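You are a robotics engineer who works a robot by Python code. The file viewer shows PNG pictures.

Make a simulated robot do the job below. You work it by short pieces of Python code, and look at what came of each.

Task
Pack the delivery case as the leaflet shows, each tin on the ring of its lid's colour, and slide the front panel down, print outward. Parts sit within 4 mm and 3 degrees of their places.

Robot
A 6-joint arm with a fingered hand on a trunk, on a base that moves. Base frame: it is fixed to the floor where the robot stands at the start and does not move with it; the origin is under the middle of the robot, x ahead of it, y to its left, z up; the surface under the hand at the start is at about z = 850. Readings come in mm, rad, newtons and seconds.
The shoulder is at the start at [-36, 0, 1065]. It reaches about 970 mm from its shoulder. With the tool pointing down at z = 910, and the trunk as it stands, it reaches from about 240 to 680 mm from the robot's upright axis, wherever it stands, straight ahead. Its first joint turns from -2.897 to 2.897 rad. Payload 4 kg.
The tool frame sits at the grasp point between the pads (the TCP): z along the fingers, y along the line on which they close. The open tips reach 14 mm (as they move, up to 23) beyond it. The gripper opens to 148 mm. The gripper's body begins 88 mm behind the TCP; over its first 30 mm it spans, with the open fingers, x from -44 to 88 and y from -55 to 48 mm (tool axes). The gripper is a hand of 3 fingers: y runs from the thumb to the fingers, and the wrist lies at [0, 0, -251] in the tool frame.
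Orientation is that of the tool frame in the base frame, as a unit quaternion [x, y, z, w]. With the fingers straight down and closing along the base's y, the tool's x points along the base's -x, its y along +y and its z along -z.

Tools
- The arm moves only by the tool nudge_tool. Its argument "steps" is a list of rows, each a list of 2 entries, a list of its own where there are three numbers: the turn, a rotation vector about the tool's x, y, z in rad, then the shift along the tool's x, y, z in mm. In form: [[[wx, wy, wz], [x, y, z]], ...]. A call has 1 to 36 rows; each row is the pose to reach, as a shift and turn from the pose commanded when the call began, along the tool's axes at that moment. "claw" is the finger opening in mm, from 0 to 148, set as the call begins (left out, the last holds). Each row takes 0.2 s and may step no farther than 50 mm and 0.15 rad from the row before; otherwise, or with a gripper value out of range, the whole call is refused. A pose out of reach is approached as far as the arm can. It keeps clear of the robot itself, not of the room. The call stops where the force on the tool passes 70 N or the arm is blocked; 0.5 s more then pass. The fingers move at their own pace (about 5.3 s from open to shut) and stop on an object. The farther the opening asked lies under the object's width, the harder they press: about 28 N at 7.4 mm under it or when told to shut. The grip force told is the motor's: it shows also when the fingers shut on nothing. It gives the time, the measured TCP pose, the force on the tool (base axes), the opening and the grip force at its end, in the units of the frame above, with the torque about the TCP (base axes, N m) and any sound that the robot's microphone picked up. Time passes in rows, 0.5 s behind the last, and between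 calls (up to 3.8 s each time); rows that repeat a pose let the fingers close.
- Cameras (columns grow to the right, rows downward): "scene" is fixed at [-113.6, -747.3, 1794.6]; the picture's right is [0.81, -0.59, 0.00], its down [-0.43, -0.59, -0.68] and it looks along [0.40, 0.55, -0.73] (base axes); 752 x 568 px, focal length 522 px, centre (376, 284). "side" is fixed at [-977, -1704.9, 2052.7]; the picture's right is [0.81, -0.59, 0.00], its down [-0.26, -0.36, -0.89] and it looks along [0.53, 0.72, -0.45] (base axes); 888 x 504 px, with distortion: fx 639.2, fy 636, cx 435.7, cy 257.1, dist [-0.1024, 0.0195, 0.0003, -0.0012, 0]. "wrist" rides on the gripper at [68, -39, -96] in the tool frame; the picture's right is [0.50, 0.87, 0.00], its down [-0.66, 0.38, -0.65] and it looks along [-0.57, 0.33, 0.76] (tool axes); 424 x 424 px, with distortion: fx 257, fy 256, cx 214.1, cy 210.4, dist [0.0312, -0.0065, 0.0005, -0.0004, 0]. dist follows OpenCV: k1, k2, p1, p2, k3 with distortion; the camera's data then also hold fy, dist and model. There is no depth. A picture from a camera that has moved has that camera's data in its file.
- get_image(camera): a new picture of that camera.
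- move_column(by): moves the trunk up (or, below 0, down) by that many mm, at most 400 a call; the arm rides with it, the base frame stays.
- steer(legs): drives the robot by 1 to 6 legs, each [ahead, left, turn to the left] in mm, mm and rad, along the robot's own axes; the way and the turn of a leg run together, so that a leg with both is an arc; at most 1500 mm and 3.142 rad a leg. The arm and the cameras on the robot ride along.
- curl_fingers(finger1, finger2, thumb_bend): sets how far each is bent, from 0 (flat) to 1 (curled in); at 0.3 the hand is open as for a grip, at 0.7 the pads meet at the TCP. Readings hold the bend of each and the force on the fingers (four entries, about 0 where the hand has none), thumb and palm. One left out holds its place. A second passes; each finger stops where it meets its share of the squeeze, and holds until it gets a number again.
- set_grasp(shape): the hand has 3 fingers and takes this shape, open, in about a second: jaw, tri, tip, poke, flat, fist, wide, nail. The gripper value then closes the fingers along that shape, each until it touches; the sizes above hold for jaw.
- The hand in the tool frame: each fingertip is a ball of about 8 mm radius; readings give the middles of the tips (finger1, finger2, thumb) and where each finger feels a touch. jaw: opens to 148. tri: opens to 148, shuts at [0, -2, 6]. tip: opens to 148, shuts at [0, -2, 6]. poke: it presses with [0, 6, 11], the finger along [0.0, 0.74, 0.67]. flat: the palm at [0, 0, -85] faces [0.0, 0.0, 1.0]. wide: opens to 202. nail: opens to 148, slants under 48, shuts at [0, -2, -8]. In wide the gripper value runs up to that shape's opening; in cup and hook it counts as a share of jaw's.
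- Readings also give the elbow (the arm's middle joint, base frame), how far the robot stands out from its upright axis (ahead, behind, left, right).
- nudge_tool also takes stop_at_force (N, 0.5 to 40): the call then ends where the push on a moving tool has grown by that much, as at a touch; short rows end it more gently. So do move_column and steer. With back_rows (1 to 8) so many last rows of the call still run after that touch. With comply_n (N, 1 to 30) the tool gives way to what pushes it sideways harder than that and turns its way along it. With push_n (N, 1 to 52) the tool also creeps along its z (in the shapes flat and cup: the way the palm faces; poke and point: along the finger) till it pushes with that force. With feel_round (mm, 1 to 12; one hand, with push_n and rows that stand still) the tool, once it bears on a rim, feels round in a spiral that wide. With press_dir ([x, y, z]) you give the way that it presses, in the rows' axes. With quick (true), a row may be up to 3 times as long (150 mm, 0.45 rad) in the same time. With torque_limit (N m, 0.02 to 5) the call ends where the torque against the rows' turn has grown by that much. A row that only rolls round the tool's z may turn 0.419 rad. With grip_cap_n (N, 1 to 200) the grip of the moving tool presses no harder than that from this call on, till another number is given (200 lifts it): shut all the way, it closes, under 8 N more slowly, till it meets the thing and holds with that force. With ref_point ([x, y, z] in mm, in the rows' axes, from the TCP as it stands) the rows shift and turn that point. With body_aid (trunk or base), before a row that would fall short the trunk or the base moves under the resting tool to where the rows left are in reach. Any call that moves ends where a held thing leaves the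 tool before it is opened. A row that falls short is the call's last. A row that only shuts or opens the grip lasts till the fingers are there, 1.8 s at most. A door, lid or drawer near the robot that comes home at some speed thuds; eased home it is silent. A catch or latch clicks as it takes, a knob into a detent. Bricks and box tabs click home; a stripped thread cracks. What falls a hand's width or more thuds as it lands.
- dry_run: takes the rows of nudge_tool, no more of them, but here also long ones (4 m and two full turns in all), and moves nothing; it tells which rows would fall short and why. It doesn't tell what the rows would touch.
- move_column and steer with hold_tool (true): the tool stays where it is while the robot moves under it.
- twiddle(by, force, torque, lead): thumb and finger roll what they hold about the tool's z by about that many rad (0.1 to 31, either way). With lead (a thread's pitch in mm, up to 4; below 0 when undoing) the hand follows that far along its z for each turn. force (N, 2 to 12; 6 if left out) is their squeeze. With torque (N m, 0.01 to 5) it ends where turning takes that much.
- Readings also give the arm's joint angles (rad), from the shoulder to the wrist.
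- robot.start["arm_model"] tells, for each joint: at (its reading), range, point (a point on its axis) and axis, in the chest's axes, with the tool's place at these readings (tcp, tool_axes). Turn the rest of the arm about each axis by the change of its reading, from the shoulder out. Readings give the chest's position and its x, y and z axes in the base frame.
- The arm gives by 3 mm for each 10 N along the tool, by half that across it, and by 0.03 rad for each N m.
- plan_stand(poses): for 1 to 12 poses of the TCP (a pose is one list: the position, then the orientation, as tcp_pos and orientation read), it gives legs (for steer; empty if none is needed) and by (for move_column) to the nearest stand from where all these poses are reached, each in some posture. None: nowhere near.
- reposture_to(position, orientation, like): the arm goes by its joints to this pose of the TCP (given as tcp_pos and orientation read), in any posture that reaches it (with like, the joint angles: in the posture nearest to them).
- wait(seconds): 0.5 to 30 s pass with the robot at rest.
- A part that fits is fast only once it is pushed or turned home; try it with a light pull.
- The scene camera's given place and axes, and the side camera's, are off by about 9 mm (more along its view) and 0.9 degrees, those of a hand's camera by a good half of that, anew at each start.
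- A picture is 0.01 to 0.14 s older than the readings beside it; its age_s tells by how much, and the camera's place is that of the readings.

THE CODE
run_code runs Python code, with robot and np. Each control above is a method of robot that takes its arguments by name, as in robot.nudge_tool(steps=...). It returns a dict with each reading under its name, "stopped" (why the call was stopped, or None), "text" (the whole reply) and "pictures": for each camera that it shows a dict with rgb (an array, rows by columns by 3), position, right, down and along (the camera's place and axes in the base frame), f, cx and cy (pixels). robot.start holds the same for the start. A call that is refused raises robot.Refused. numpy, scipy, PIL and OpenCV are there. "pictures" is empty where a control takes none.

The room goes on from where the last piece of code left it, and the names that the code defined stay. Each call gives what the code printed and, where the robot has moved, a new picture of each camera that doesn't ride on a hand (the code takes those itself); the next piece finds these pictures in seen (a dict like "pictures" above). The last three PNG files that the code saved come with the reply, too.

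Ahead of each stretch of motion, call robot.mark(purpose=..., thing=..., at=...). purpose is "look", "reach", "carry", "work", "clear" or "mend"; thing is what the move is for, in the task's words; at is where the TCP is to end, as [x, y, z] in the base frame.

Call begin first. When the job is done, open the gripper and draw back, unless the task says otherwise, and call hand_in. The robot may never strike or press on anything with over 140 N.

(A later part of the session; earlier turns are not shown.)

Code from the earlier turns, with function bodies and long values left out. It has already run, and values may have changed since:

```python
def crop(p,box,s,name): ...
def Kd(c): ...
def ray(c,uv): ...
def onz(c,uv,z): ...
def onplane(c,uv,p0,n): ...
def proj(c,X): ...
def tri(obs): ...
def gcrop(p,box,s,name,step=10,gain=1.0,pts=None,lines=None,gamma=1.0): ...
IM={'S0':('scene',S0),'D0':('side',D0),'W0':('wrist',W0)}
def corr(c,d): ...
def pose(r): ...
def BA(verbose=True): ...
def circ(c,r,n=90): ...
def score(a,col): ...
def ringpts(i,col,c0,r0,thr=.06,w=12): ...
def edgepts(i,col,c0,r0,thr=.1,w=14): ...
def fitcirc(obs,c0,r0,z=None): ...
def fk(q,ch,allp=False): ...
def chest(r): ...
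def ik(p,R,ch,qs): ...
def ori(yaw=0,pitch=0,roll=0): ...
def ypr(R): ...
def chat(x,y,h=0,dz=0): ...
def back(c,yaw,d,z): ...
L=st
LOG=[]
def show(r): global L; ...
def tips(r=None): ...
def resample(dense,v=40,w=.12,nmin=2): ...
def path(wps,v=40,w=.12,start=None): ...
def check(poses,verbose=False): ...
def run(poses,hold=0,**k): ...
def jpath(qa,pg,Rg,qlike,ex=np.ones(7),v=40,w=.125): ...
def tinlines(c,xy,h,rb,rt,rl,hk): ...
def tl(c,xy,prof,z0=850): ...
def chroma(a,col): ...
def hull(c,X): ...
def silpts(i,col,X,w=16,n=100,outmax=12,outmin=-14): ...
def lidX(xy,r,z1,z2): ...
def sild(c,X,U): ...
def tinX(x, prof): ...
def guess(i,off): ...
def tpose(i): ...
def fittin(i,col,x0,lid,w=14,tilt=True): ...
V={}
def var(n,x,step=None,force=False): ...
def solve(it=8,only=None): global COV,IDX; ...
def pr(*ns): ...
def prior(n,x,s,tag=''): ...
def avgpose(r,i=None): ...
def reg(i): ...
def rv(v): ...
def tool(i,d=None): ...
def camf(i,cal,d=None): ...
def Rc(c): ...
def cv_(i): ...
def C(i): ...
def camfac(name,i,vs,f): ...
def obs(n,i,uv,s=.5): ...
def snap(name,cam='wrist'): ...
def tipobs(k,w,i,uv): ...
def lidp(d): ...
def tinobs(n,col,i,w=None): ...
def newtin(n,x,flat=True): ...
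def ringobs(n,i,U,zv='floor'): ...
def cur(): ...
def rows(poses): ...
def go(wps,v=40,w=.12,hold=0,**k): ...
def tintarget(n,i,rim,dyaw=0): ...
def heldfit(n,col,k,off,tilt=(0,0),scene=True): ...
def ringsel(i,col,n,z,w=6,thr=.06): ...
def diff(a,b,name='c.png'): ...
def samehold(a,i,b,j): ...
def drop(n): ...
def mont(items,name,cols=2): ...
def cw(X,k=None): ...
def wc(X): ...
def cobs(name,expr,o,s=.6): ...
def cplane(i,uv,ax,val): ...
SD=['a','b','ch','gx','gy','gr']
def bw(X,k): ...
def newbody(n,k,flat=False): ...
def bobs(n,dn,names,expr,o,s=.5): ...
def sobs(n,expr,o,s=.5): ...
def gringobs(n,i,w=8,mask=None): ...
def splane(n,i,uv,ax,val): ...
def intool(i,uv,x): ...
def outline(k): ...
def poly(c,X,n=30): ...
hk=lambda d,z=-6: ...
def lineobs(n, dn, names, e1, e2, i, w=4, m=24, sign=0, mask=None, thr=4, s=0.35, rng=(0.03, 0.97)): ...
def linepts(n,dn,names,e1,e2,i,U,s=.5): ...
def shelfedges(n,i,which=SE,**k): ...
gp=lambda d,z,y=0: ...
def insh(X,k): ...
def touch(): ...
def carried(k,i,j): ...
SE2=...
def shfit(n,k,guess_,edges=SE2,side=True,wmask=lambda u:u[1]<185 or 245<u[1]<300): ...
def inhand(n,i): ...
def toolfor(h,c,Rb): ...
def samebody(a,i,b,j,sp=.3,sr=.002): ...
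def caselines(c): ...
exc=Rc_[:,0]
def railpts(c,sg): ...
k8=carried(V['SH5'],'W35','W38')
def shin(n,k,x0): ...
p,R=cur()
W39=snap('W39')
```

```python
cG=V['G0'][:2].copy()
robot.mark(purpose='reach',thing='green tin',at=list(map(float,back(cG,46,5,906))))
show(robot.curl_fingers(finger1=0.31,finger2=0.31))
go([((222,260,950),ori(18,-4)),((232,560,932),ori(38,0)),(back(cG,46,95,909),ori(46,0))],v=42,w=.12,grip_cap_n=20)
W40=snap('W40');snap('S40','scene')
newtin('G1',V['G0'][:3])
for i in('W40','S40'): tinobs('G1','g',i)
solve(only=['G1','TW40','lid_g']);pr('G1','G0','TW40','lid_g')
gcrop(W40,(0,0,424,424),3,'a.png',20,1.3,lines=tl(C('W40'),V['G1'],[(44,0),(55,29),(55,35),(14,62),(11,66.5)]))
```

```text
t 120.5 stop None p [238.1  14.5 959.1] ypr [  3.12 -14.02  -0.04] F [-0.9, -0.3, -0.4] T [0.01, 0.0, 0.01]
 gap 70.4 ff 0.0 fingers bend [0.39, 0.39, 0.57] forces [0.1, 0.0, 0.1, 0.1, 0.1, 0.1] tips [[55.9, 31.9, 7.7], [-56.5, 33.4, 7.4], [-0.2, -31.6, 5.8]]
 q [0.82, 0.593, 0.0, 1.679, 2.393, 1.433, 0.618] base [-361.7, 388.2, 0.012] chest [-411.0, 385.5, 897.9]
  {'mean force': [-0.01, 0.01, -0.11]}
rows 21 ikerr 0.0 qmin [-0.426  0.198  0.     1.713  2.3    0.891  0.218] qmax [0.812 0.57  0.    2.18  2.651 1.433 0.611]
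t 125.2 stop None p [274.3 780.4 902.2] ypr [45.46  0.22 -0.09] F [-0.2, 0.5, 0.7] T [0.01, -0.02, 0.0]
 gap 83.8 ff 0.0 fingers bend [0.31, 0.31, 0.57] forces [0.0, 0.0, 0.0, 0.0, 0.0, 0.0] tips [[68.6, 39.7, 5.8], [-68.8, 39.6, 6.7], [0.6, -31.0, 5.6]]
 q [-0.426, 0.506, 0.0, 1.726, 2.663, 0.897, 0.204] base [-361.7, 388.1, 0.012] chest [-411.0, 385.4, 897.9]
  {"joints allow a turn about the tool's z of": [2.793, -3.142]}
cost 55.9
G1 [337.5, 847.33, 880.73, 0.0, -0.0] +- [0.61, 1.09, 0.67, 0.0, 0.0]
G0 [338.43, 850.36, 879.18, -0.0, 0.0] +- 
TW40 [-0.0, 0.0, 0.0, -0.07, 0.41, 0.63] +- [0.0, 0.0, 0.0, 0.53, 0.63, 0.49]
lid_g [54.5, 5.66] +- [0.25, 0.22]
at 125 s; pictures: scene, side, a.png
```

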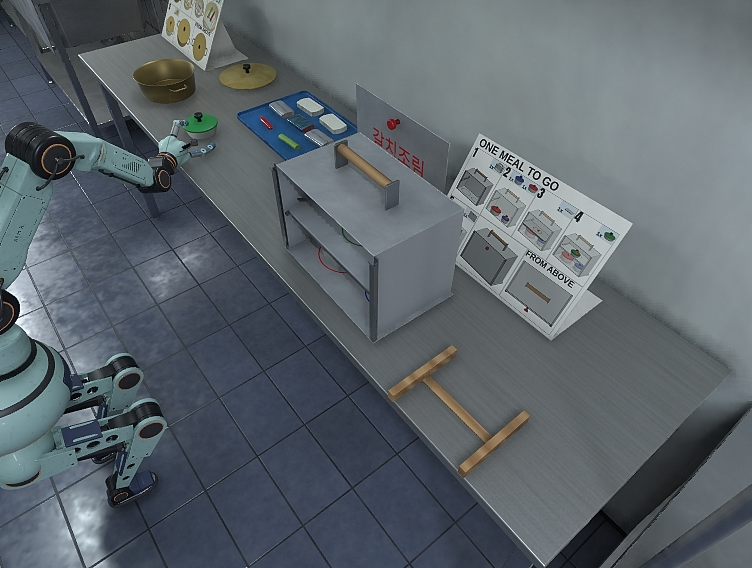

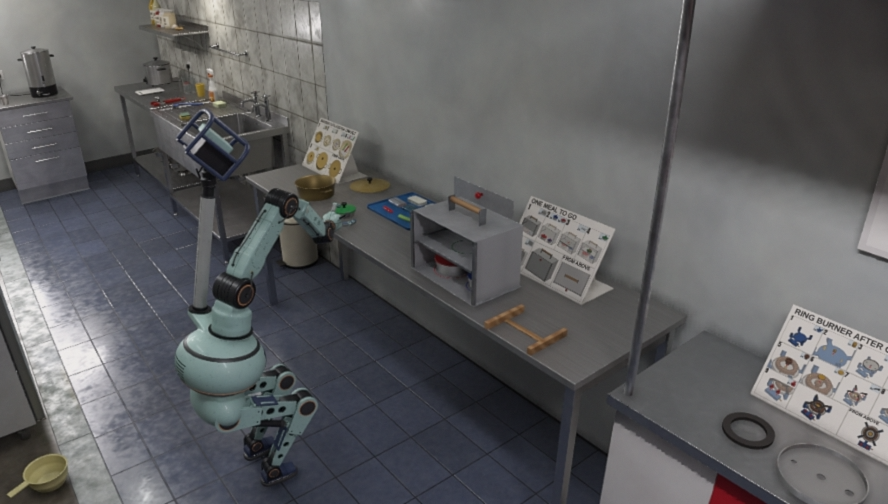

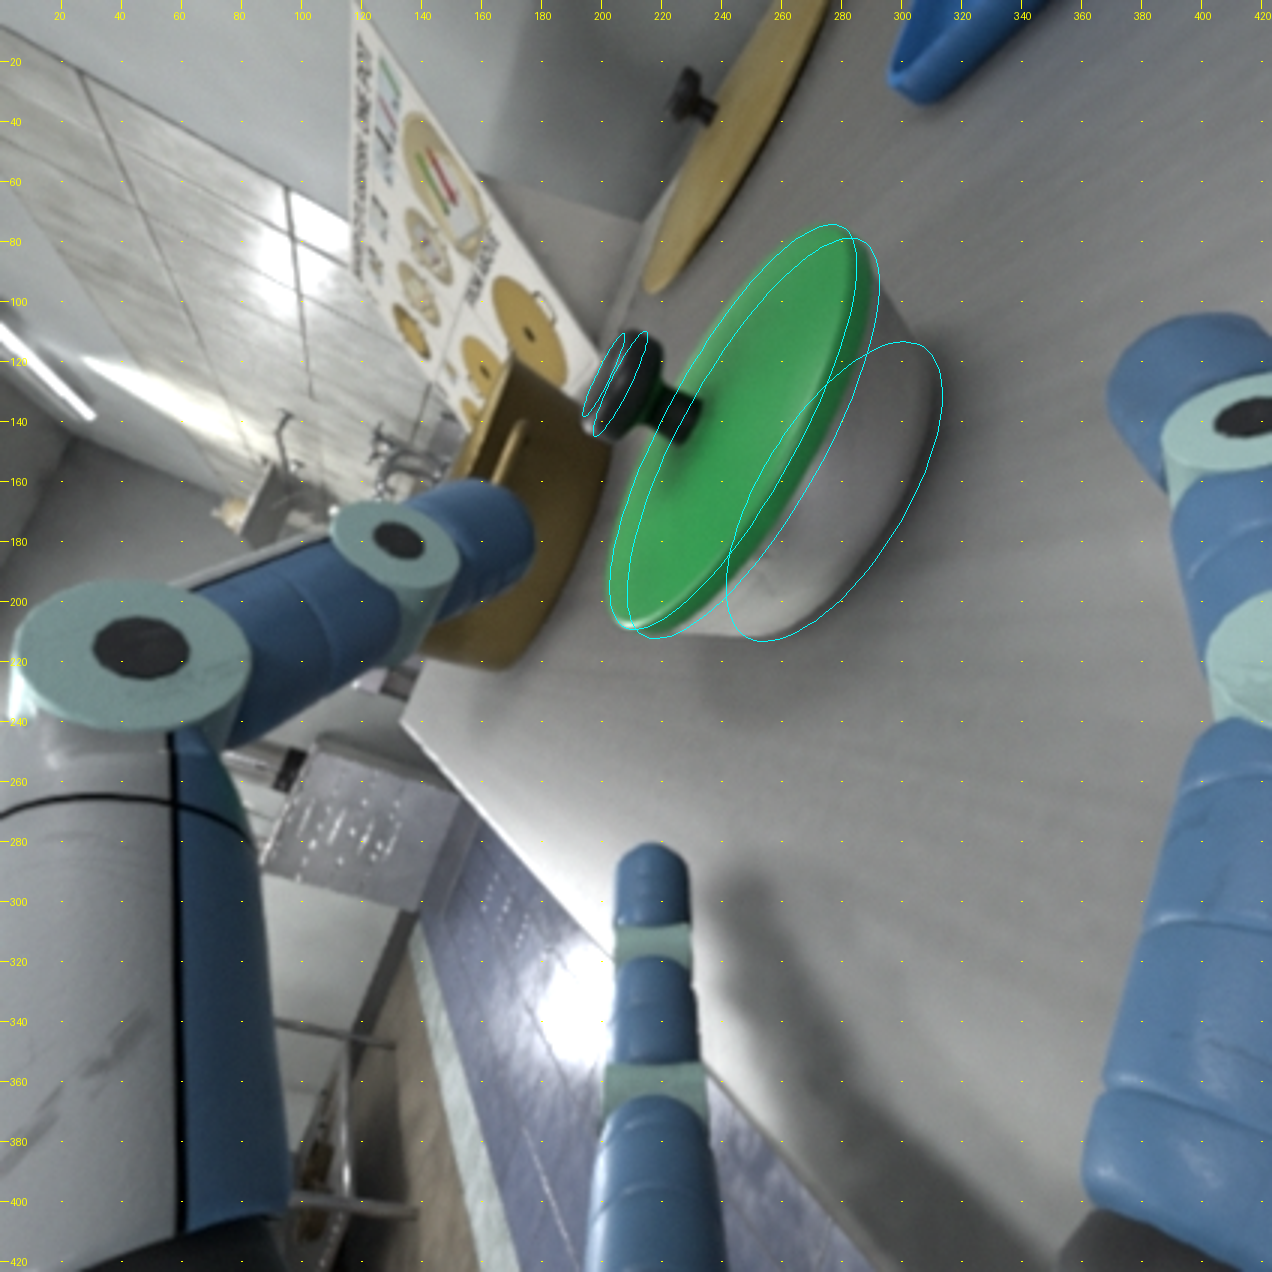

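```python
import inspect
show(L)
print(V['G1'],V['G0'])
```

```text
t 125.2 stop None p [274.3 780.4 902.2] ypr [45.46  0.22 -0.09] F [-0.2, 0.5, 0.7] T [0.01, -0.02, 0.0]
 gap 83.8 ff 0.0 fingers bend [0.31, 0.31, 0.57] forces [0.0, 0.0, 0.0, 0.0, 0.0, 0.0] tips [[68.6, 39.7, 5.8], [-68.8, 39.6, 6.7], [0.6, -31.0, 5.6]]
 q [-0.426, 0.506, 0.0, 1.726, 2.663, 0.897, 0.204] base [-361.7, 388.1, 0.012] chest [-411.0, 385.4, 897.9]
  {"joints allow a turn about the tool's z of": [2.793, -3.142]}
[337.498 847.331 880.728   0.     -0.   ] [338.433 850.356 879.183  -0.      0.   ]
at 125 s; pictures: none, as the robot has not moved
```

```python
gcrop(IM['W40'][1],(0,0,424,424),2,'a.png',step=40)
gcrop(IM['S40'][1],(0,0,752,568),2,'b.png',step=40)
```

```text
at 125 s; pictures: a.png, b.png
```

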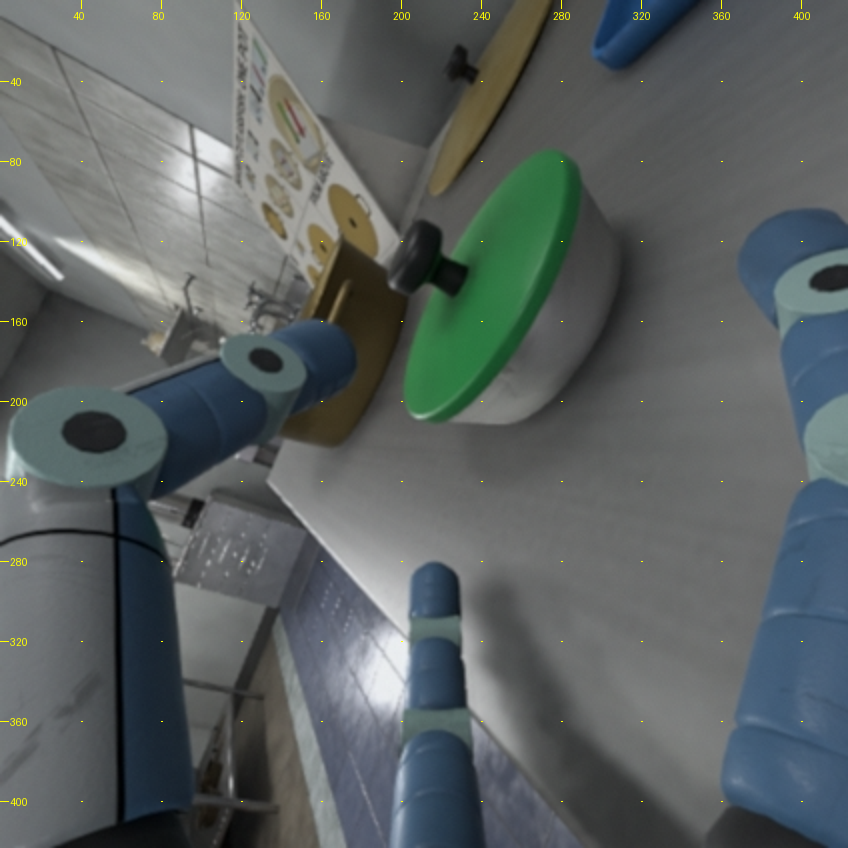

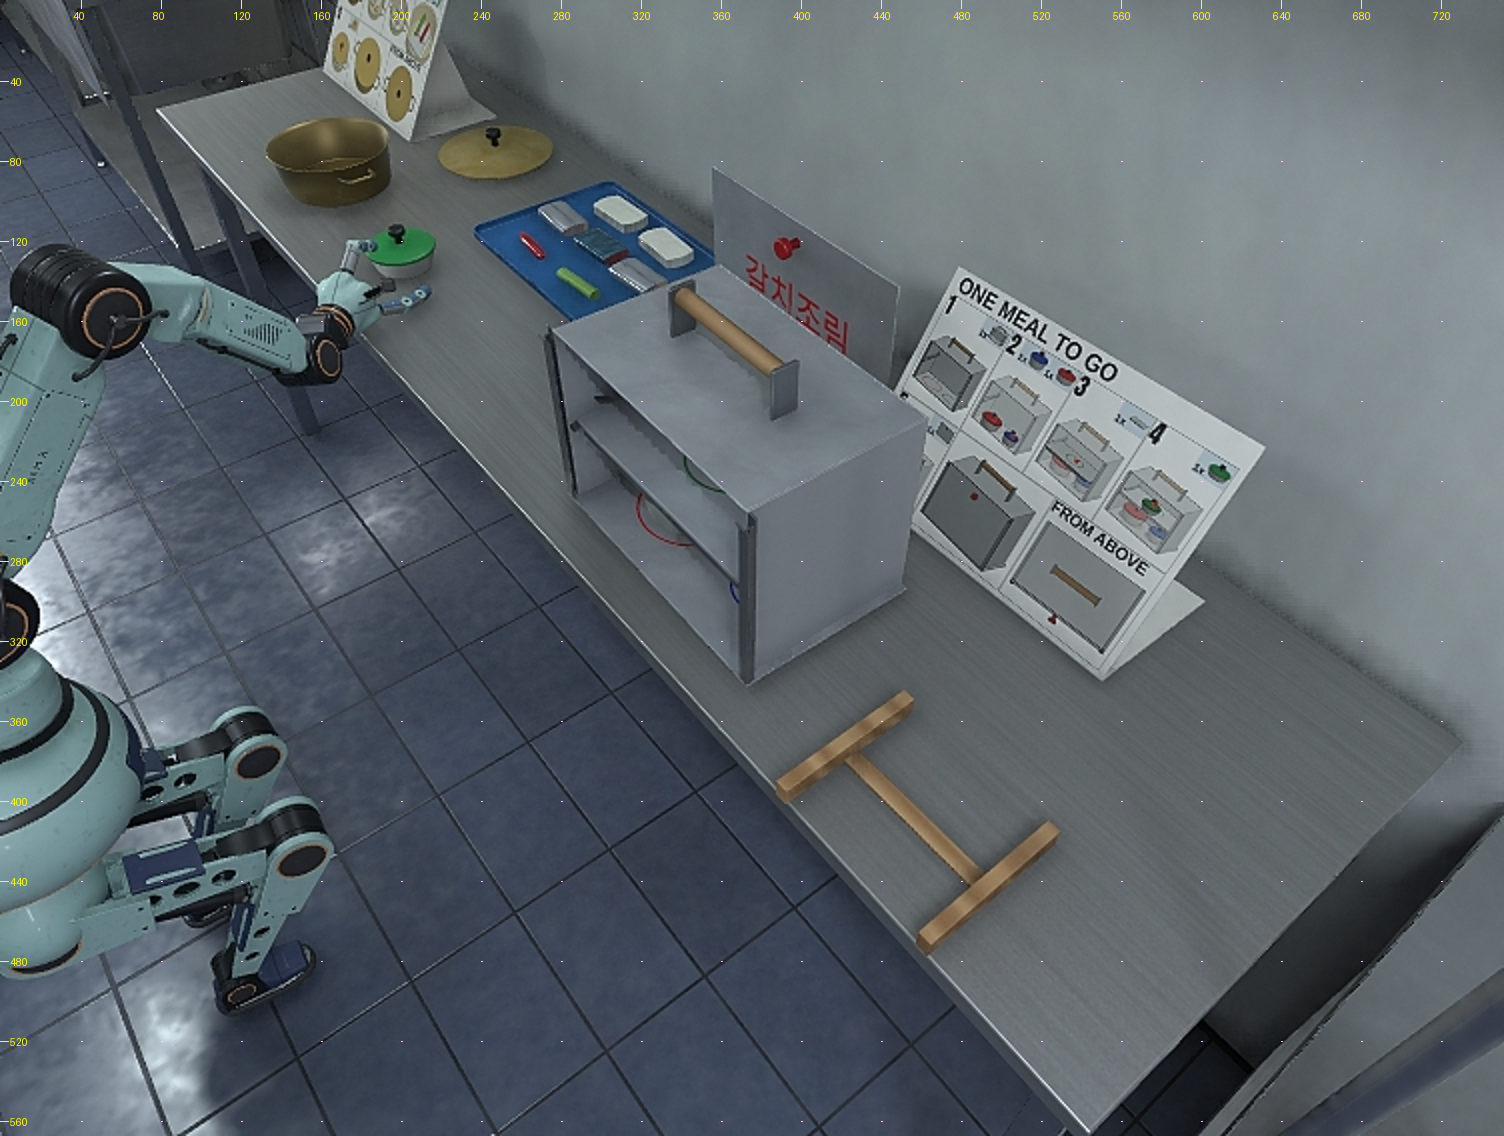

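```python
print(len(LOG)); print([k for k in L.keys()])
for i,r in enumerate(LOG):
    try:
        p,R=pose(r)
        fb=[k for k in r if 'bend' in k][0]; ff=[k for k in r if 'force' in k and 'fing' in k]
        s=f"{i} t{r['time'] if 'time' in r else ''} p{np.round(p,1)} ypr{np.round(ypr(R),1)} {r[fb]} {[r[k] for k in ff]} {r['fingertips']}"
        if i==0 or s.split(' ',1)[1]!=prev: print(s)
        prev=s.split(' ',1)[1]
    except Exception as e: print(i,e)
for k in V:
    if k[0] in 'RBG' or k.startswith('lid'): print(k,np.round(V[k],3))
```

```text
2, 0.4], [0.3, -6.3, 7.3]]
9 t p[253.  324.8 962. ] ypr[18.1 -6.2  0.2] [0.26, 0.27, 0.7] [10.3, [8.6, 7.7, 0.1, 0.0, 5.2, 0.0]] [[73.6, 46.0, 0.7], [-74.0, 45.2, 0.6], [0.3, -6.3, 7.3]]
10 t p[256.4  85.2 958.8] ypr[ 1.8 -7.9 -0.1] [0.26, 0.27, 0.7] [10.1, [8.6, 7.7, 0.0, 0.0, 5.0, 0.0]] [[73.6, 46.0, 0.7], [-74.0, 45.2, 0.6], [0.7, -4.6, 6.5]]
11 t p[398.2  81.6 948.9] ypr[ 2.  -9.1  0.1] [0.26, 0.27, 0.7] [10.4, [8.6, 7.6, 0.0, 0.0, 4.9, 0.1]] [[73.6, 46.0, 0.7], [-74.0, 45.2, 0.6], [0.7, -4.6, 6.5]]
12 t p[399.6  83.  943.5] ypr[ 1.9 -9.7  0.1] [0.26, 0.27, 0.7] [10.3, [7.5, 7.5, 0.0, 0.0, 5.7, 0.0]] [[75.7, 44.7, 1.5], [-72.7, 43.7, 1.3], [-0.1, -6.0, 7.4]]
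13 t p[397.5  80.7 943.1] ypr[ 2.  -9.8  0.1] [0.2, 0.2, 0.56] [0.1, [0.0, 0.0, 0.0, 0.0, 0.0, 0.0]] [[80.7, 47.4, -0.4], [-81.3, 47.7, 0.0], [0.0, -32.8, 4.0]]
14 t p[236.2  74.5 950.5] ypr[ 2.9 -1.8  0.1] [0.2, 0.2, 0.55] [0.2, [0.1, 0.0, 0.1, 0.1, 0.0, 0.0]] [[80.7, 47.4, -0.4], [-81.3, 47.7, 0.0], [0.0, -32.1, 4.7]]
15 t p[219.6 605.9 915.6] ypr[40.   0.1  0.1] [0.2, 0.2, 0.55] [0.1, [0.0, 0.0, 0.1, 0.1, 0.0, 0.0]] [[80.7, 47.4, -0.4], [-81.3, 47.7, 0.0], [-0.4, -31.7, 3.5]]
16 t p[288.4 661.8 914.4] ypr[40.1  0.   0.1] [0.2, 0.2, 0.55] [0.1, [0.0, 0.0, 0.0, 0.0, 0.1, 0.0]] [[80.7, 47.4, -0.4], [-81.3, 47.7, 0.0], [-0.4, -31.7, 3.5]]
17 t p[288.2 661.6 921.7] ypr[40.1 -0.5 -0.2] [0.4, 0.39, 0.66] [9.7, [1.3, 1.8, 0.0, 0.1, 16.2, 0.0]] [[55.1, 32.0, 8.7], [-56.4, 32.7, 9.2], [0.5, -15.0, 6.3]]
18 t p[288.9 662.9 913.8] ypr[40.2  0.3  0. ] [0.43, 0.4, 0.6] [6.3, [6.7, 5.7, 0.0, 0.1, 0.1, 0.0]] [[51.7, 27.1, 7.8], [-57.3, 28.5, 8.2], [-0.6, -25.1, 5.6]]
19 t p[288.4 663.6 916.1] ypr[40.1 -0.  -0.1] [0.43, 0.4, 0.62] [5.7, [6.1, 4.9, 0.0, 0.0, 1.7, 0.0]] [[50.2, 27.9, 8.5], [-56.9, 28.9, 8.2], [0.0, -21.6, 5.6]]
20 t p[260.5 608.8 940.9] ypr[36.3  0.3 -0.1] [0.42, 0.39, 0.64] [8.9, [7.3, 6.4, 0.1, 0.0, 3.6, 0.0]] [[50.6, 30.7, 7.8], [-57.0, 31.4, 8.0], [0.4, -18.4, 5.2]]
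21 t p[258.2 -46.3 936.7] ypr[-15.7  -1.1  -0. ] [0.42, 0.39, 0.64] [8.3, [7.3, 6.5, 0.1, 0.1, 3.7, 0.0]] [[50.6, 30.7, 7.8], [-57.0, 31.4, 8.0], [0.4, -18.4, 5.2]]
22 t p[408.  -91.7 932.7] ypr[-15.4  -1.   -0.2] [0.42, 0.39, 0.64] [8.5, [7.3, 6.4, 0.0, 0.0, 3.8, 0.0]] [[50.6, 30.7, 7.8], [-57.0, 31.4, 8.0], [0.4, -18.4, 5.2]]
23 t p[406.6 -91.9 926.1] ypr[-15.4  -1.   -0.2] [0.42, 0.39, 0.63] [8.5, [7.0, 6.4, 0.0, 0.0, 4.1, 0.0]] [[49.9, 29.9, 8.4], [-58.1, 30.2, 7.6], [-0.1, -18.9, 5.4]]
24 t p[406.5 -91.8 926.1] ypr[-15.4  -1.   -0.2] [0.34, 0.32, 0.55] [0.0, [0.0, 0.0, 0.0, 0.1, 0.0, 0.0]] [[65.5, 38.9, 6.2], [-68.2, 39.1, 6.3], [0.5, -35.0, 6.3]]
25 t p[204.6 -54.7 947. ] ypr[-14.1   0.1   0. ] [0.34, 0.32, 0.55] [0.1, [0.1, 0.0, 0.1, 0.1, 0.0, 0.1]] [[65.5, 38.9, 6.2], [-68.2, 39.1, 6.3], [0.5, -35.0, 6.3]]
26 t p[ 207.2 -423.5  943.9] ypr[-14.   -0.1  -0.2] [0.34, 0.32, 0.55] [0.0, [0.0, 0.0, 0.0, 0.1, 0.0, 0.0]] [[65.5, 38.9, 6.2], [-68.2, 39.1, 6.3], [0.5, -35.0, 6.3]]
27 t p[ 380.3 -413.4  932.3] ypr[ 3.4 19.8  0.1] [0.34, 0.32, 0.55] [0.0, [0.0, 0.0, 0.1, 0.1, 0.0, 0.0]] [[65.5, 38.9, 6.2], [-68.2, 39.1, 6.3], [0.5, -35.0, 6.3]]
28 t p[ 379.8 -415.8  926.5] ypr[ 3.8 20.1  0.9] [0.35, 0.32, 0.55] [3.1, [1.4, 4.9, 0.1, 0.1, 0.1, 0.0]] [[61.2, 36.5, 8.5], [-67.9, 37.6, 6.1], [0.5, -35.0, 6.3]]
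29 t p[ 331.  -420.1  926. ] ypr[ 3.3 19.6  0.2] [0.33, 0.33, 0.55] [6.3, [6.0, 7.1, 0.0, 0.0, 0.0, 0.0]] [[65.7, 38.9, 6.3], [-66.8, 38.8, 6.3], [0.5, -35.0, 6.3]]
30 t p[ 326.  -413.8  934.6] ypr[ 3.1 33.3 -0.4] [0.35, 0.33, 0.55] [0.2, [0.1, 0.0, 0.0, 0.0, 0.1, 0.1]] [[64.0, 35.6, 6.3], [-67.5, 37.0, 5.9], [0.0, -34.9, 5.1]]
31 t p[ 529.7 -412.1  934.3] ypr[ 3.3 33.5 -0.4] [0.34, 0.32, 0.55] [0.1, [0.1, 0.0, 0.1, 0.0, 0.0, 0.0]] [[64.8, 37.4, 5.9], [-68.5, 39.0, 5.5], [-0.1, -34.9, 6.3]]
32 t p[ 520.  -408.6  902.4] ypr[ 2.9 50.1 -0.1] [0.34, 0.32, 0.55] [0.1, [0.1, 0.0, 0.0, 0.0, 0.1, 0.0]] [[64.8, 37.4, 5.9], [-68.5, 39.0, 5.5], [-0.1, -34.9, 6.3]]
33 t p[ 475.6 -410.8  902.1] ypr[ 3.5 50.1  0. ] [0.34, 0.33, 0.55] [1.4, [0.2, 2.2, 0.0, 0.0, 0.0, 0.1]] [[64.8, 37.4, 5.9], [-65.0, 38.6, 8.3], [-0.1, -34.9, 6.3]]
34 t p[ 490.8 -409.2  922.6] ypr[ 3.6 50.  -0. ] [0.34, 0.32, 0.55] [0.0, [0.0, 0.0, 0.0, 0.0, 0.0, 0.0]] [[63.6, 37.3, 5.8], [-67.7, 39.3, 6.1], [-0.1, -34.9, 6.3]]
35 t p[ 390.8 -420.4 1031.1] ypr[ 3.2 -5.4 -0.4] [0.34, 0.32, 0.55] [0.0, [0.0, 0.0, 0.0, 0.1, 0.0, 0.0]] [[63.6, 37.3, 5.8], [-67.7, 39.3, 6.1], [-0.1, -34.9, 6.3]]
36 t p[ 153.  -422.2 1029.9] ypr[ 3.2 -5.4 -0.4] [0.34, 0.32, 0.55] [0.0, [0.0, 0.1, 0.1, 0.0, 0.0, 0.1]] [[63.6, 37.3, 5.8], [-67.7, 39.3, 6.1], [-0.1, -34.9, 6.3]]
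37 t p[ 153.2 -423.3  861.2] ypr[ 3.2 -5.4 -0.4] [0.34, 0.32, 0.55] [0.1, [0.1, 0.0, 0.1, 0.2, 0.0, 0.0]] [[63.6, 37.3, 5.8], [-67.7, 39.3, 6.1], [-0.1, -34.9, 6.3]]
38 t p[ 153.1 -421.8  860.5] ypr[ 3.2 -5.4 -0.4] [0.52, 0.48, 0.55] [0.0, [0.0, 0.0, 0.0, 0.0, 0.1, 0.1]] [[36.4, 20.7, 6.9], [-41.0, 23.3, 9.2], [-0.5, -36.1, 5.9]]
39 t p[ 183.  -430.2  857.3] ypr[  4.5 -29.7  -0.2] [0.53, 0.53, 0.55] [0.1, [0.1, 0.1, 0.0, 0.0, 0.0, 0.0]] [[35.2, 20.2, 6.1], [-33.3, 18.5, 6.7], [0.4, -34.8, 6.3]]
40 t p[ 182.8 -430.1  857.6] ypr[  4.2 -30.1   0.3] [0.6, 0.6, 0.55] [0.1, [0.0, 0.0, 0.0, 0.0, 0.0, 0.0]] [[24.4, 13.6, 6.3], [-23.3, 12.7, 6.0], [0.4, -34.8, 6.3]]
41 t p[ 233.1 -428.2  874.8] ypr[  4.  -29.8  -0. ] [0.6, 0.6, 0.55] [0.0, [0.0, 0.0, 0.0, 0.1, 0.1, 0.0]] [[22.4, 12.6, 5.1], [-23.3, 12.7, 6.0], [0.4, -34.8, 6.3]]
42 t p[ 233.1 -428.6  876.8] ypr[  4.2 -30.   -0.2] [0.6, 0.6, 0.69] [3.5, [0.7, 0.9, 0.1, 0.1, 5.2, 0.0]] [[22.8, 13.9, 5.5], [-23.3, 12.7, 6.0], [-0.4, -9.2, 5.3]]
43 t p[ 233.4 -427.5  895.1] ypr[  4.1 -32.3   0.1] [0.59, 0.59, 0.71] [11.6, [6.3, 6.6, 0.0, 0.1, 10.0, 0.0]] [[22.9, 14.9, 7.5], [-23.3, 14.8, 6.3], [0.1, -5.7, 5.2]]
44 t p[  68.5 -422.2  984.5] ypr[  1.  -27.8   0.6] [0.59, 0.59, 0.71] [11.9, [6.6, 6.7, 0.0, 0.0, 10.3, 0.0]] [[22.9, 14.9, 7.5], [-23.3, 14.8, 6.3], [0.1, -5.7, 5.2]]
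45 t p[ 53.1 -51.7 984. ] ypr[  1.  -27.9   0.8] [0.59, 0.59, 0.71] [11.5, [6.5, 6.7, 0.1, 0.0, 10.3, 0.0]] [[22.9, 14.9, 7.5], [-23.3, 14.8, 6.3], [0.1, -5.7, 5.2]]
46 t p[ 87.1  -1.4 983.6] ypr[  0.7 -27.4   0.8] [0.59, 0.59, 0.71] [12.2, [6.4, 6.7, 0.1, 0.0, 10.3, 0.0]] [[22.9, 14.9, 7.5], [-23.3, 14.8, 6.3], [0.1, -5.7, 5.2]]
47 t p[196.9  -0.4 982.7] ypr[  0.5 -27.6   0.6] [0.59, 0.6, 0.71] [12.0, [6.2, 7.0, 0.2, 0.0, 10.3, 0.0]] [[22.9, 14.9, 7.5], [-23.3, 14.8, 6.3], [0.1, -5.7, 5.2]]
48 t p[317.4   1.8 984. ] ypr[  0.5 -27.7   0.6] [0.59, 0.59, 0.71] [10.7, [3.9, 6.3, 0.0, 0.0, 11.8, 0.0]] [[25.6, 14.0, 4.9], [-23.3, 14.8, 6.3], [0.1, -5.7, 5.2]]
49 t p[331.5   3.4 982.4] ypr[  0.5 -27.8   0.7] [0.58, 0.6, 0.71] [12.6, [5.3, 7.4, 0.0, 0.1, 13.0, 0.0]] [[25.5, 14.2, 5.8], [-20.4, 14.6, 6.7], [0.1, -5.7, 5.2]]
50 t p[335.1   3.  982.6] ypr[  0.5 -27.8   0.7] [0.6, 0.62, 0.57] [0.2, [0.5, 0.0, 0.1, 0.1, 0.1, 0.0]] [[23.0, 13.9, 6.2], [-17.4, 14.4, 6.0], [-0.4, -30.2, 5.1]]
51 t p[238.4  15.3 958.7] ypr[  3.1 -14.   -0. ] [0.6, 0.6, 0.57] [0.0, [0.0, 0.1, 0.1, 0.0, 0.0, 0.1]] [[22.4, 13.7, 6.4], [-22.3, 12.5, 5.8], [-0.2, -31.6, 5.8]]
52 t p[238.1  14.5 959.1] ypr[  3.1 -14.   -0. ] [0.39, 0.39, 0.57] [0.0, [0.1, 0.0, 0.1, 0.1, 0.1, 0.1]] [[55.9, 31.9, 7.7], [-56.5, 33.4, 7.4], [-0.2, -31.6, 5.8]]
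53 t p[274.3 780.4 902.2] ypr[45.5  0.2 -0.1] [0.31, 0.31, 0.57] [0.0, [0.0, 0.0, 0.0, 0.0, 0.0, 0.0]] [[68.6, 39.7, 5.8], [-68.8, 39.6, 6.7], [0.6, -31.0, 5.6]]
lid_r [70.996  5.327]
lid_b [51.451  5.962]
lid_g [54.504  5.664]
R0 [394.991 392.8   899.693  -0.     -0.   ]
R1 [351.519 451.727 899.708   0.      0.   ]
B0 [289.091 664.919 892.864   0.      0.   ]
G0 [338.433 850.356 879.183  -0.      0.   ]
R9 [262.782  85.013 920.389  -0.004   0.022]
R10 [407.132  82.097 911.972   0.      0.001]
R12 [406.857  83.033 906.42   -0.      0.   ]
B17 [260.498 612.906 913.952  -0.012   0.019]
B18 [261.422 -44.937 911.769   0.003  -0.004]
B19 [411.838 -87.782 906.389  -0.003   0.003]
G1 [337.498 847.331 880.728   0.     -0.   ]
at 125 s; pictures: none, as the robot has not moved
```

```python
cG=V['G1'][:2].copy()
tg=back(cG,46,5,906.5)
robot.mark(purpose='reach',thing='green tin',at=[float(x) for x in tg])
go([(back(cG,46,60,906.5),ori(46,0)),(tg,ori(46,0))],v=16,hold=1)
snap('W41');snap('S41','scene')
heldfit('G2','g','41',[0,25,5],scene=False)
gcrop(IM['W41'][1],(0,0,424,424),2,'a.png',step=40)
gcrop(IM['S41'][1],(130,80,270,190),6,'b.png',step=20)
```

```text
rows 8 ikerr 0.0 qmin [-0.477  0.515  0.     1.354  2.631  0.71   0.21 ] qmax [-0.428  0.684  0.     1.706  2.661  0.887  0.286]
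t 127.2 stop None p [334.9 844.4 909.6] ypr [46.05  0.26 -0.02] F [-0.3, -0.7, -0.7] T [0.01, 0.0, -0.02]
 gap 83.8 ff 0.0 fingers bend [0.31, 0.31, 0.57] forces [0.0, 0.0, 0.0, 0.0, 0.0, 0.1] tips [[68.6, 39.7, 5.8], [-68.8, 39.6, 6.7], [0.6, -31.0, 5.6]]
 q [-0.476, 0.679, 0.0, 1.351, 2.62, 0.702, 0.295] base [-361.7, 388.1, 0.012] chest [-410.9, 385.6, 897.9]
  {"joints allow a turn about the tool's z of": [2.618, -3.316]}
cost 24.2
cost 19.7
G2 [338.2 848.1 880.3] tilt [0.19 0.23] in tool [-0.3 28.7  5.6]
at 127 s; pictures: scene, side, a.png, b.png
```

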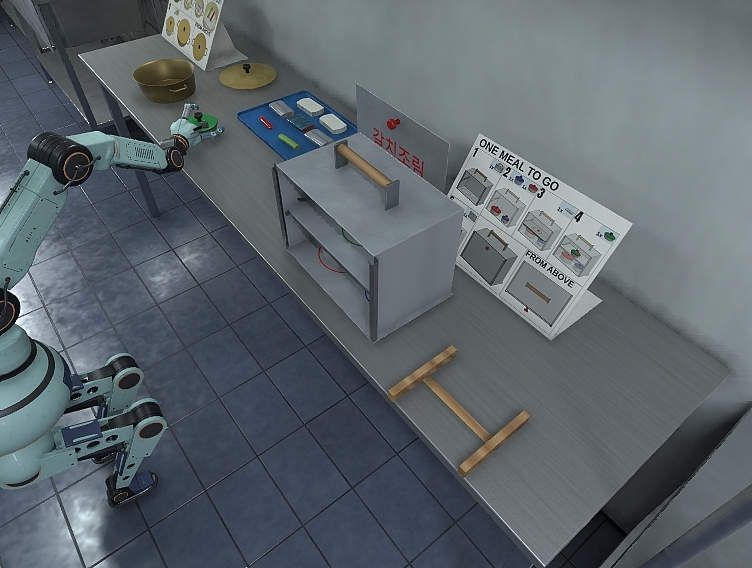

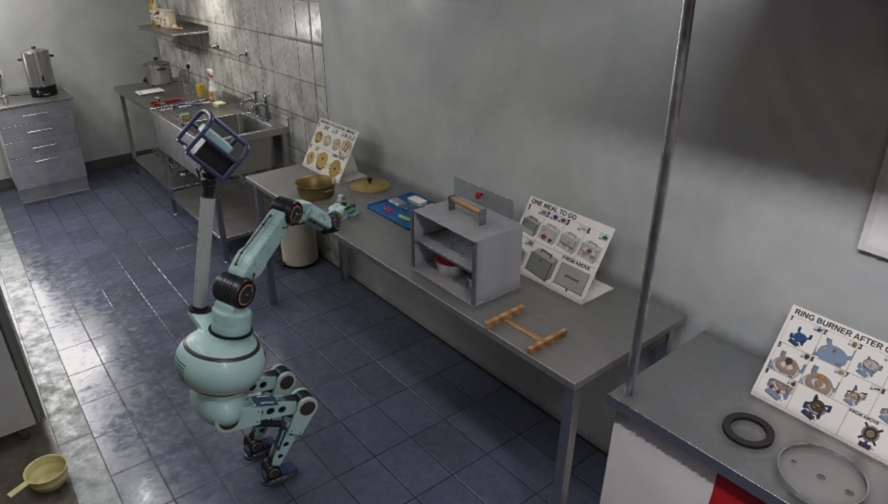

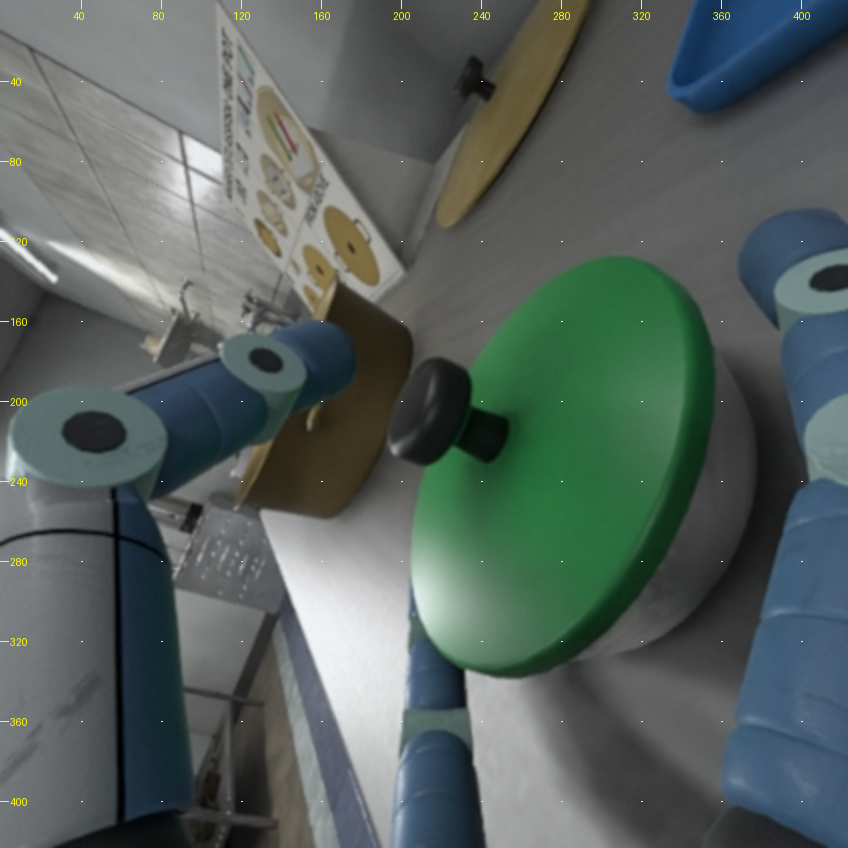

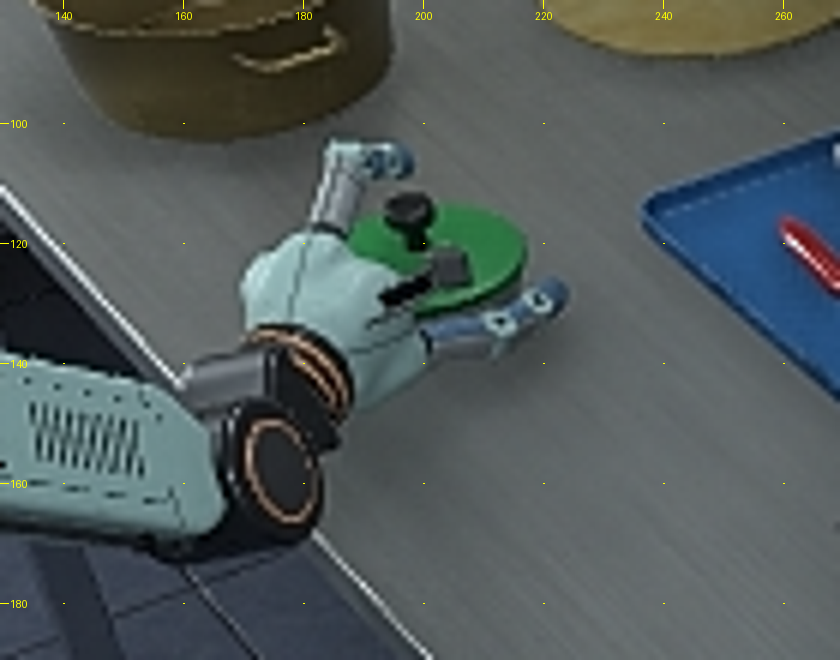

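```python
p,R=cur()
run([(p+[0,0,-4.5],R)])
show(robot.curl_fingers(finger1=.47,finger2=.47,thumb_bend=.62))
snap('W42')
heldfit('G3','g','42',[0,24,5],scene=False)
gcrop(IM['W42'][1],(0,0,424,424),2,'a.png',step=40)
print(L['touch'] if 'touch' in L else None)
```

```text
t 127.7 stop None p [333.8 844.6 905.2] ypr [46.05  0.26 -0.02] F [0.4, 0.2, -0.2] T [-0.04, 0.02, 0.0]
 gap 83.8 ff 0.0 fingers bend [0.31, 0.31, 0.57] forces [0.0, 0.1, 0.0, 0.0, 0.0, 0.0] tips [[68.6, 39.7, 5.8], [-68.8, 39.6, 6.7], [0.6, -31.0, 5.6]]
 q [-0.476, 0.686, 0.0, 1.353, 2.625, 0.707, 0.29] base [-361.7, 388.2, 0.012] chest [-411.0, 385.5, 897.9]
  {"joints allow a turn about the tool's z of": [2.618, -3.316]}
t 129.0 stop None p [335.1 844.  903.3] ypr [46.08  0.33 -0.05] F [0.8, 0.1, 0.1] T [-0.02, 0.0, 0.01]
 gap 67.1 ff 3.2 fingers bend [0.37, 0.4, 0.62] forces [3.5, 3.6, 0.0, 0.0, 0.0, 0.0] tips [[59.3, 32.8, 7.9], [-55.9, 30.0, 7.8], [0.2, -22.0, 5.8]]
 q [-0.476, 0.688, 0.0, 1.353, 2.625, 0.707, 0.288] base [-361.7, 388.1, 0.012] chest [-410.9, 385.6, 897.9]
  {'mean force': [0.22, 0.12, 0.13], 'touch': [[54.4, 31.3, 6.5], [-50.3, 27.9, 8.4], None]}
cost 31.7
cost 15.3
G3 [338.6 845.1 880.8] tilt [1.87 0.93] in tool [ 2.6 22.6  4. ]
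[[54.4, 31.3, 6.5], [-50.3, 27.9, 8.4], None]
at 129 s; pictures: scene, side, a.png
```

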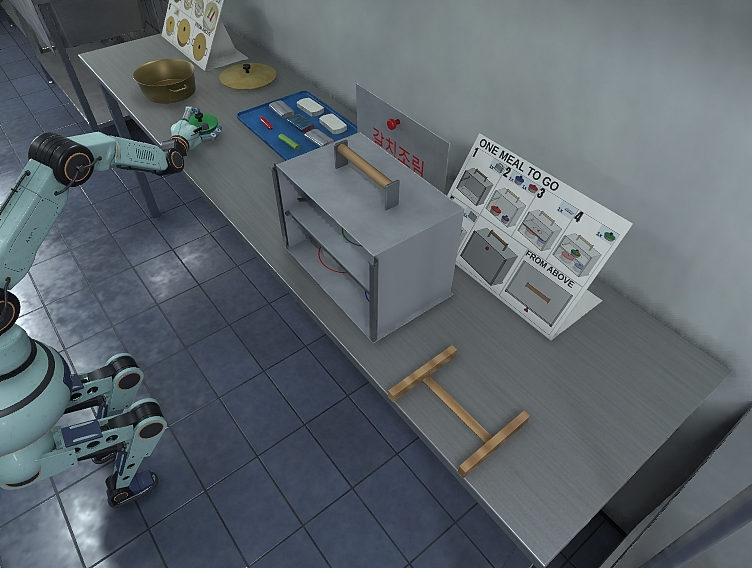

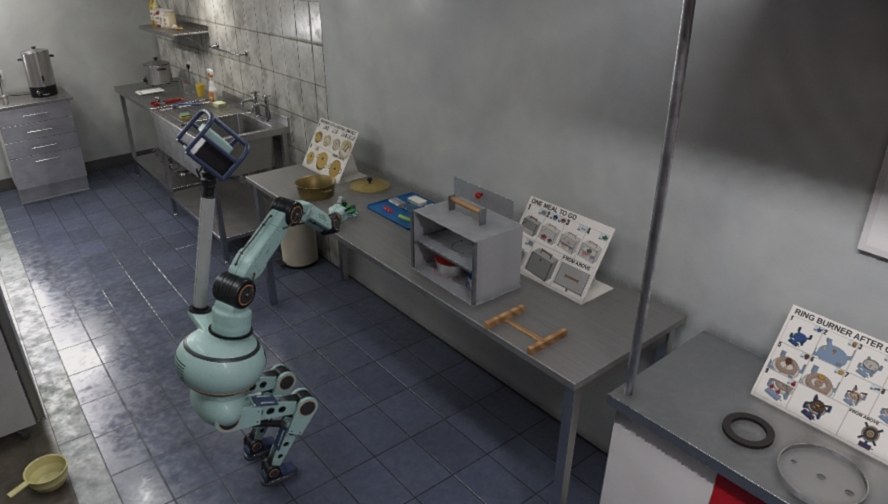

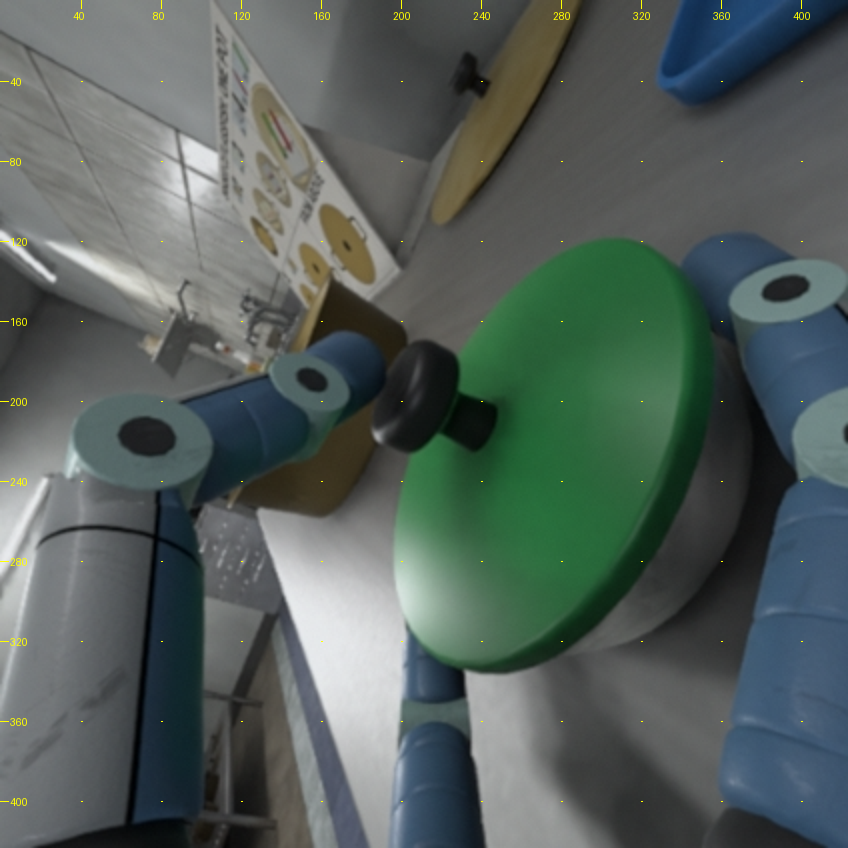

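```python
show(robot.curl_fingers(thumb_bend=.648))
ringG=bw([V['sd'][3],V['sd'][4],0],V['SH9']);print('ring',ringG, wc(ringG))
robot.mark(purpose='carry',thing='green tin',at=[413.,8.,1038.])
p,R=cur()
go([(p+[-2,-3,14],ori(46,0)),(p+[-28,-55,36],ori(43,-.5))],v=14,hold=0)
snap('W43');snap('S43','scene')
heldfit('G4','g','43',[2,25,4],scene=False)
gcrop(IM['W43'][1],(0,0,424,424),2,'a.png',step=40)
```

```text
t 129.9 stop None p [334.9 843.7 904.9] ypr [46.05  0.35 -0.23] F [0.0, 0.4, 0.6] T [-0.03, 0.02, -0.01]
 gap 65.1 ff 6.0 fingers bend [0.37, 0.4, 0.64] forces [4.6, 4.7, 0.0, 0.0, 4.2, 0.1] tips [[61.3, 34.3, 7.1], [-54.1, 32.0, 7.7], [0.3, -19.4, 6.6]]
 q [-0.476, 0.686, 0.0, 1.351, 2.625, 0.707, 0.288] base [-361.7, 388.2, 0.012] chest [-411.0, 385.6, 897.9]
  {'mean force': [-0.05, 0.09, 0.19], 'touch': [[54.8, 32.4, 6.2], [-48.1, 30.9, 7.6], [-0.6, -13.3, 5.5]]}
ring [417.046   7.99  982.38 ] [119.328   0.588 982.38 ]
rows 8 ikerr 0.0 qmin [-0.476  0.507  0.     1.352  2.62   0.698  0.23 ] qmax [-0.439  0.679  0.     1.593  2.69   0.776  0.299]
t 132.0 stop None p [306.8 788.4 939.3] ypr [43.07 -0.4   0.09] F [0.5, -0.2, -2.2] T [0.03, 0.0, 0.01]
 gap 65.2 ff 7.5 fingers bend [0.36, 0.4, 0.64] forces [5.0, 4.8, 0.1, 0.1, 3.4, 0.1] tips [[60.8, 35.2, 7.6], [-53.7, 32.8, 7.8], [-0.4, -18.8, 4.6]]
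 q [-0.438, 0.508, 0.0, 1.595, 2.684, 0.778, 0.234] base [-361.7, 388.2, 0.012] chest [-410.8, 385.6, 897.9]
  {'touch': [[54.9, 32.6, 6.3], [-47.8, 30.4, 7.9], [-0.2, -11.7, 5.3]], "joints allow a turn about the tool's z of": [2.793, -3.142]}
cost 36.0
cost 13.8
G4 [311.8 788.  914.1] tilt [ 2.98 -1.19] in tool [ 4.2 25.1  3.3]
at 132 s; pictures: scene, side, a.png
```

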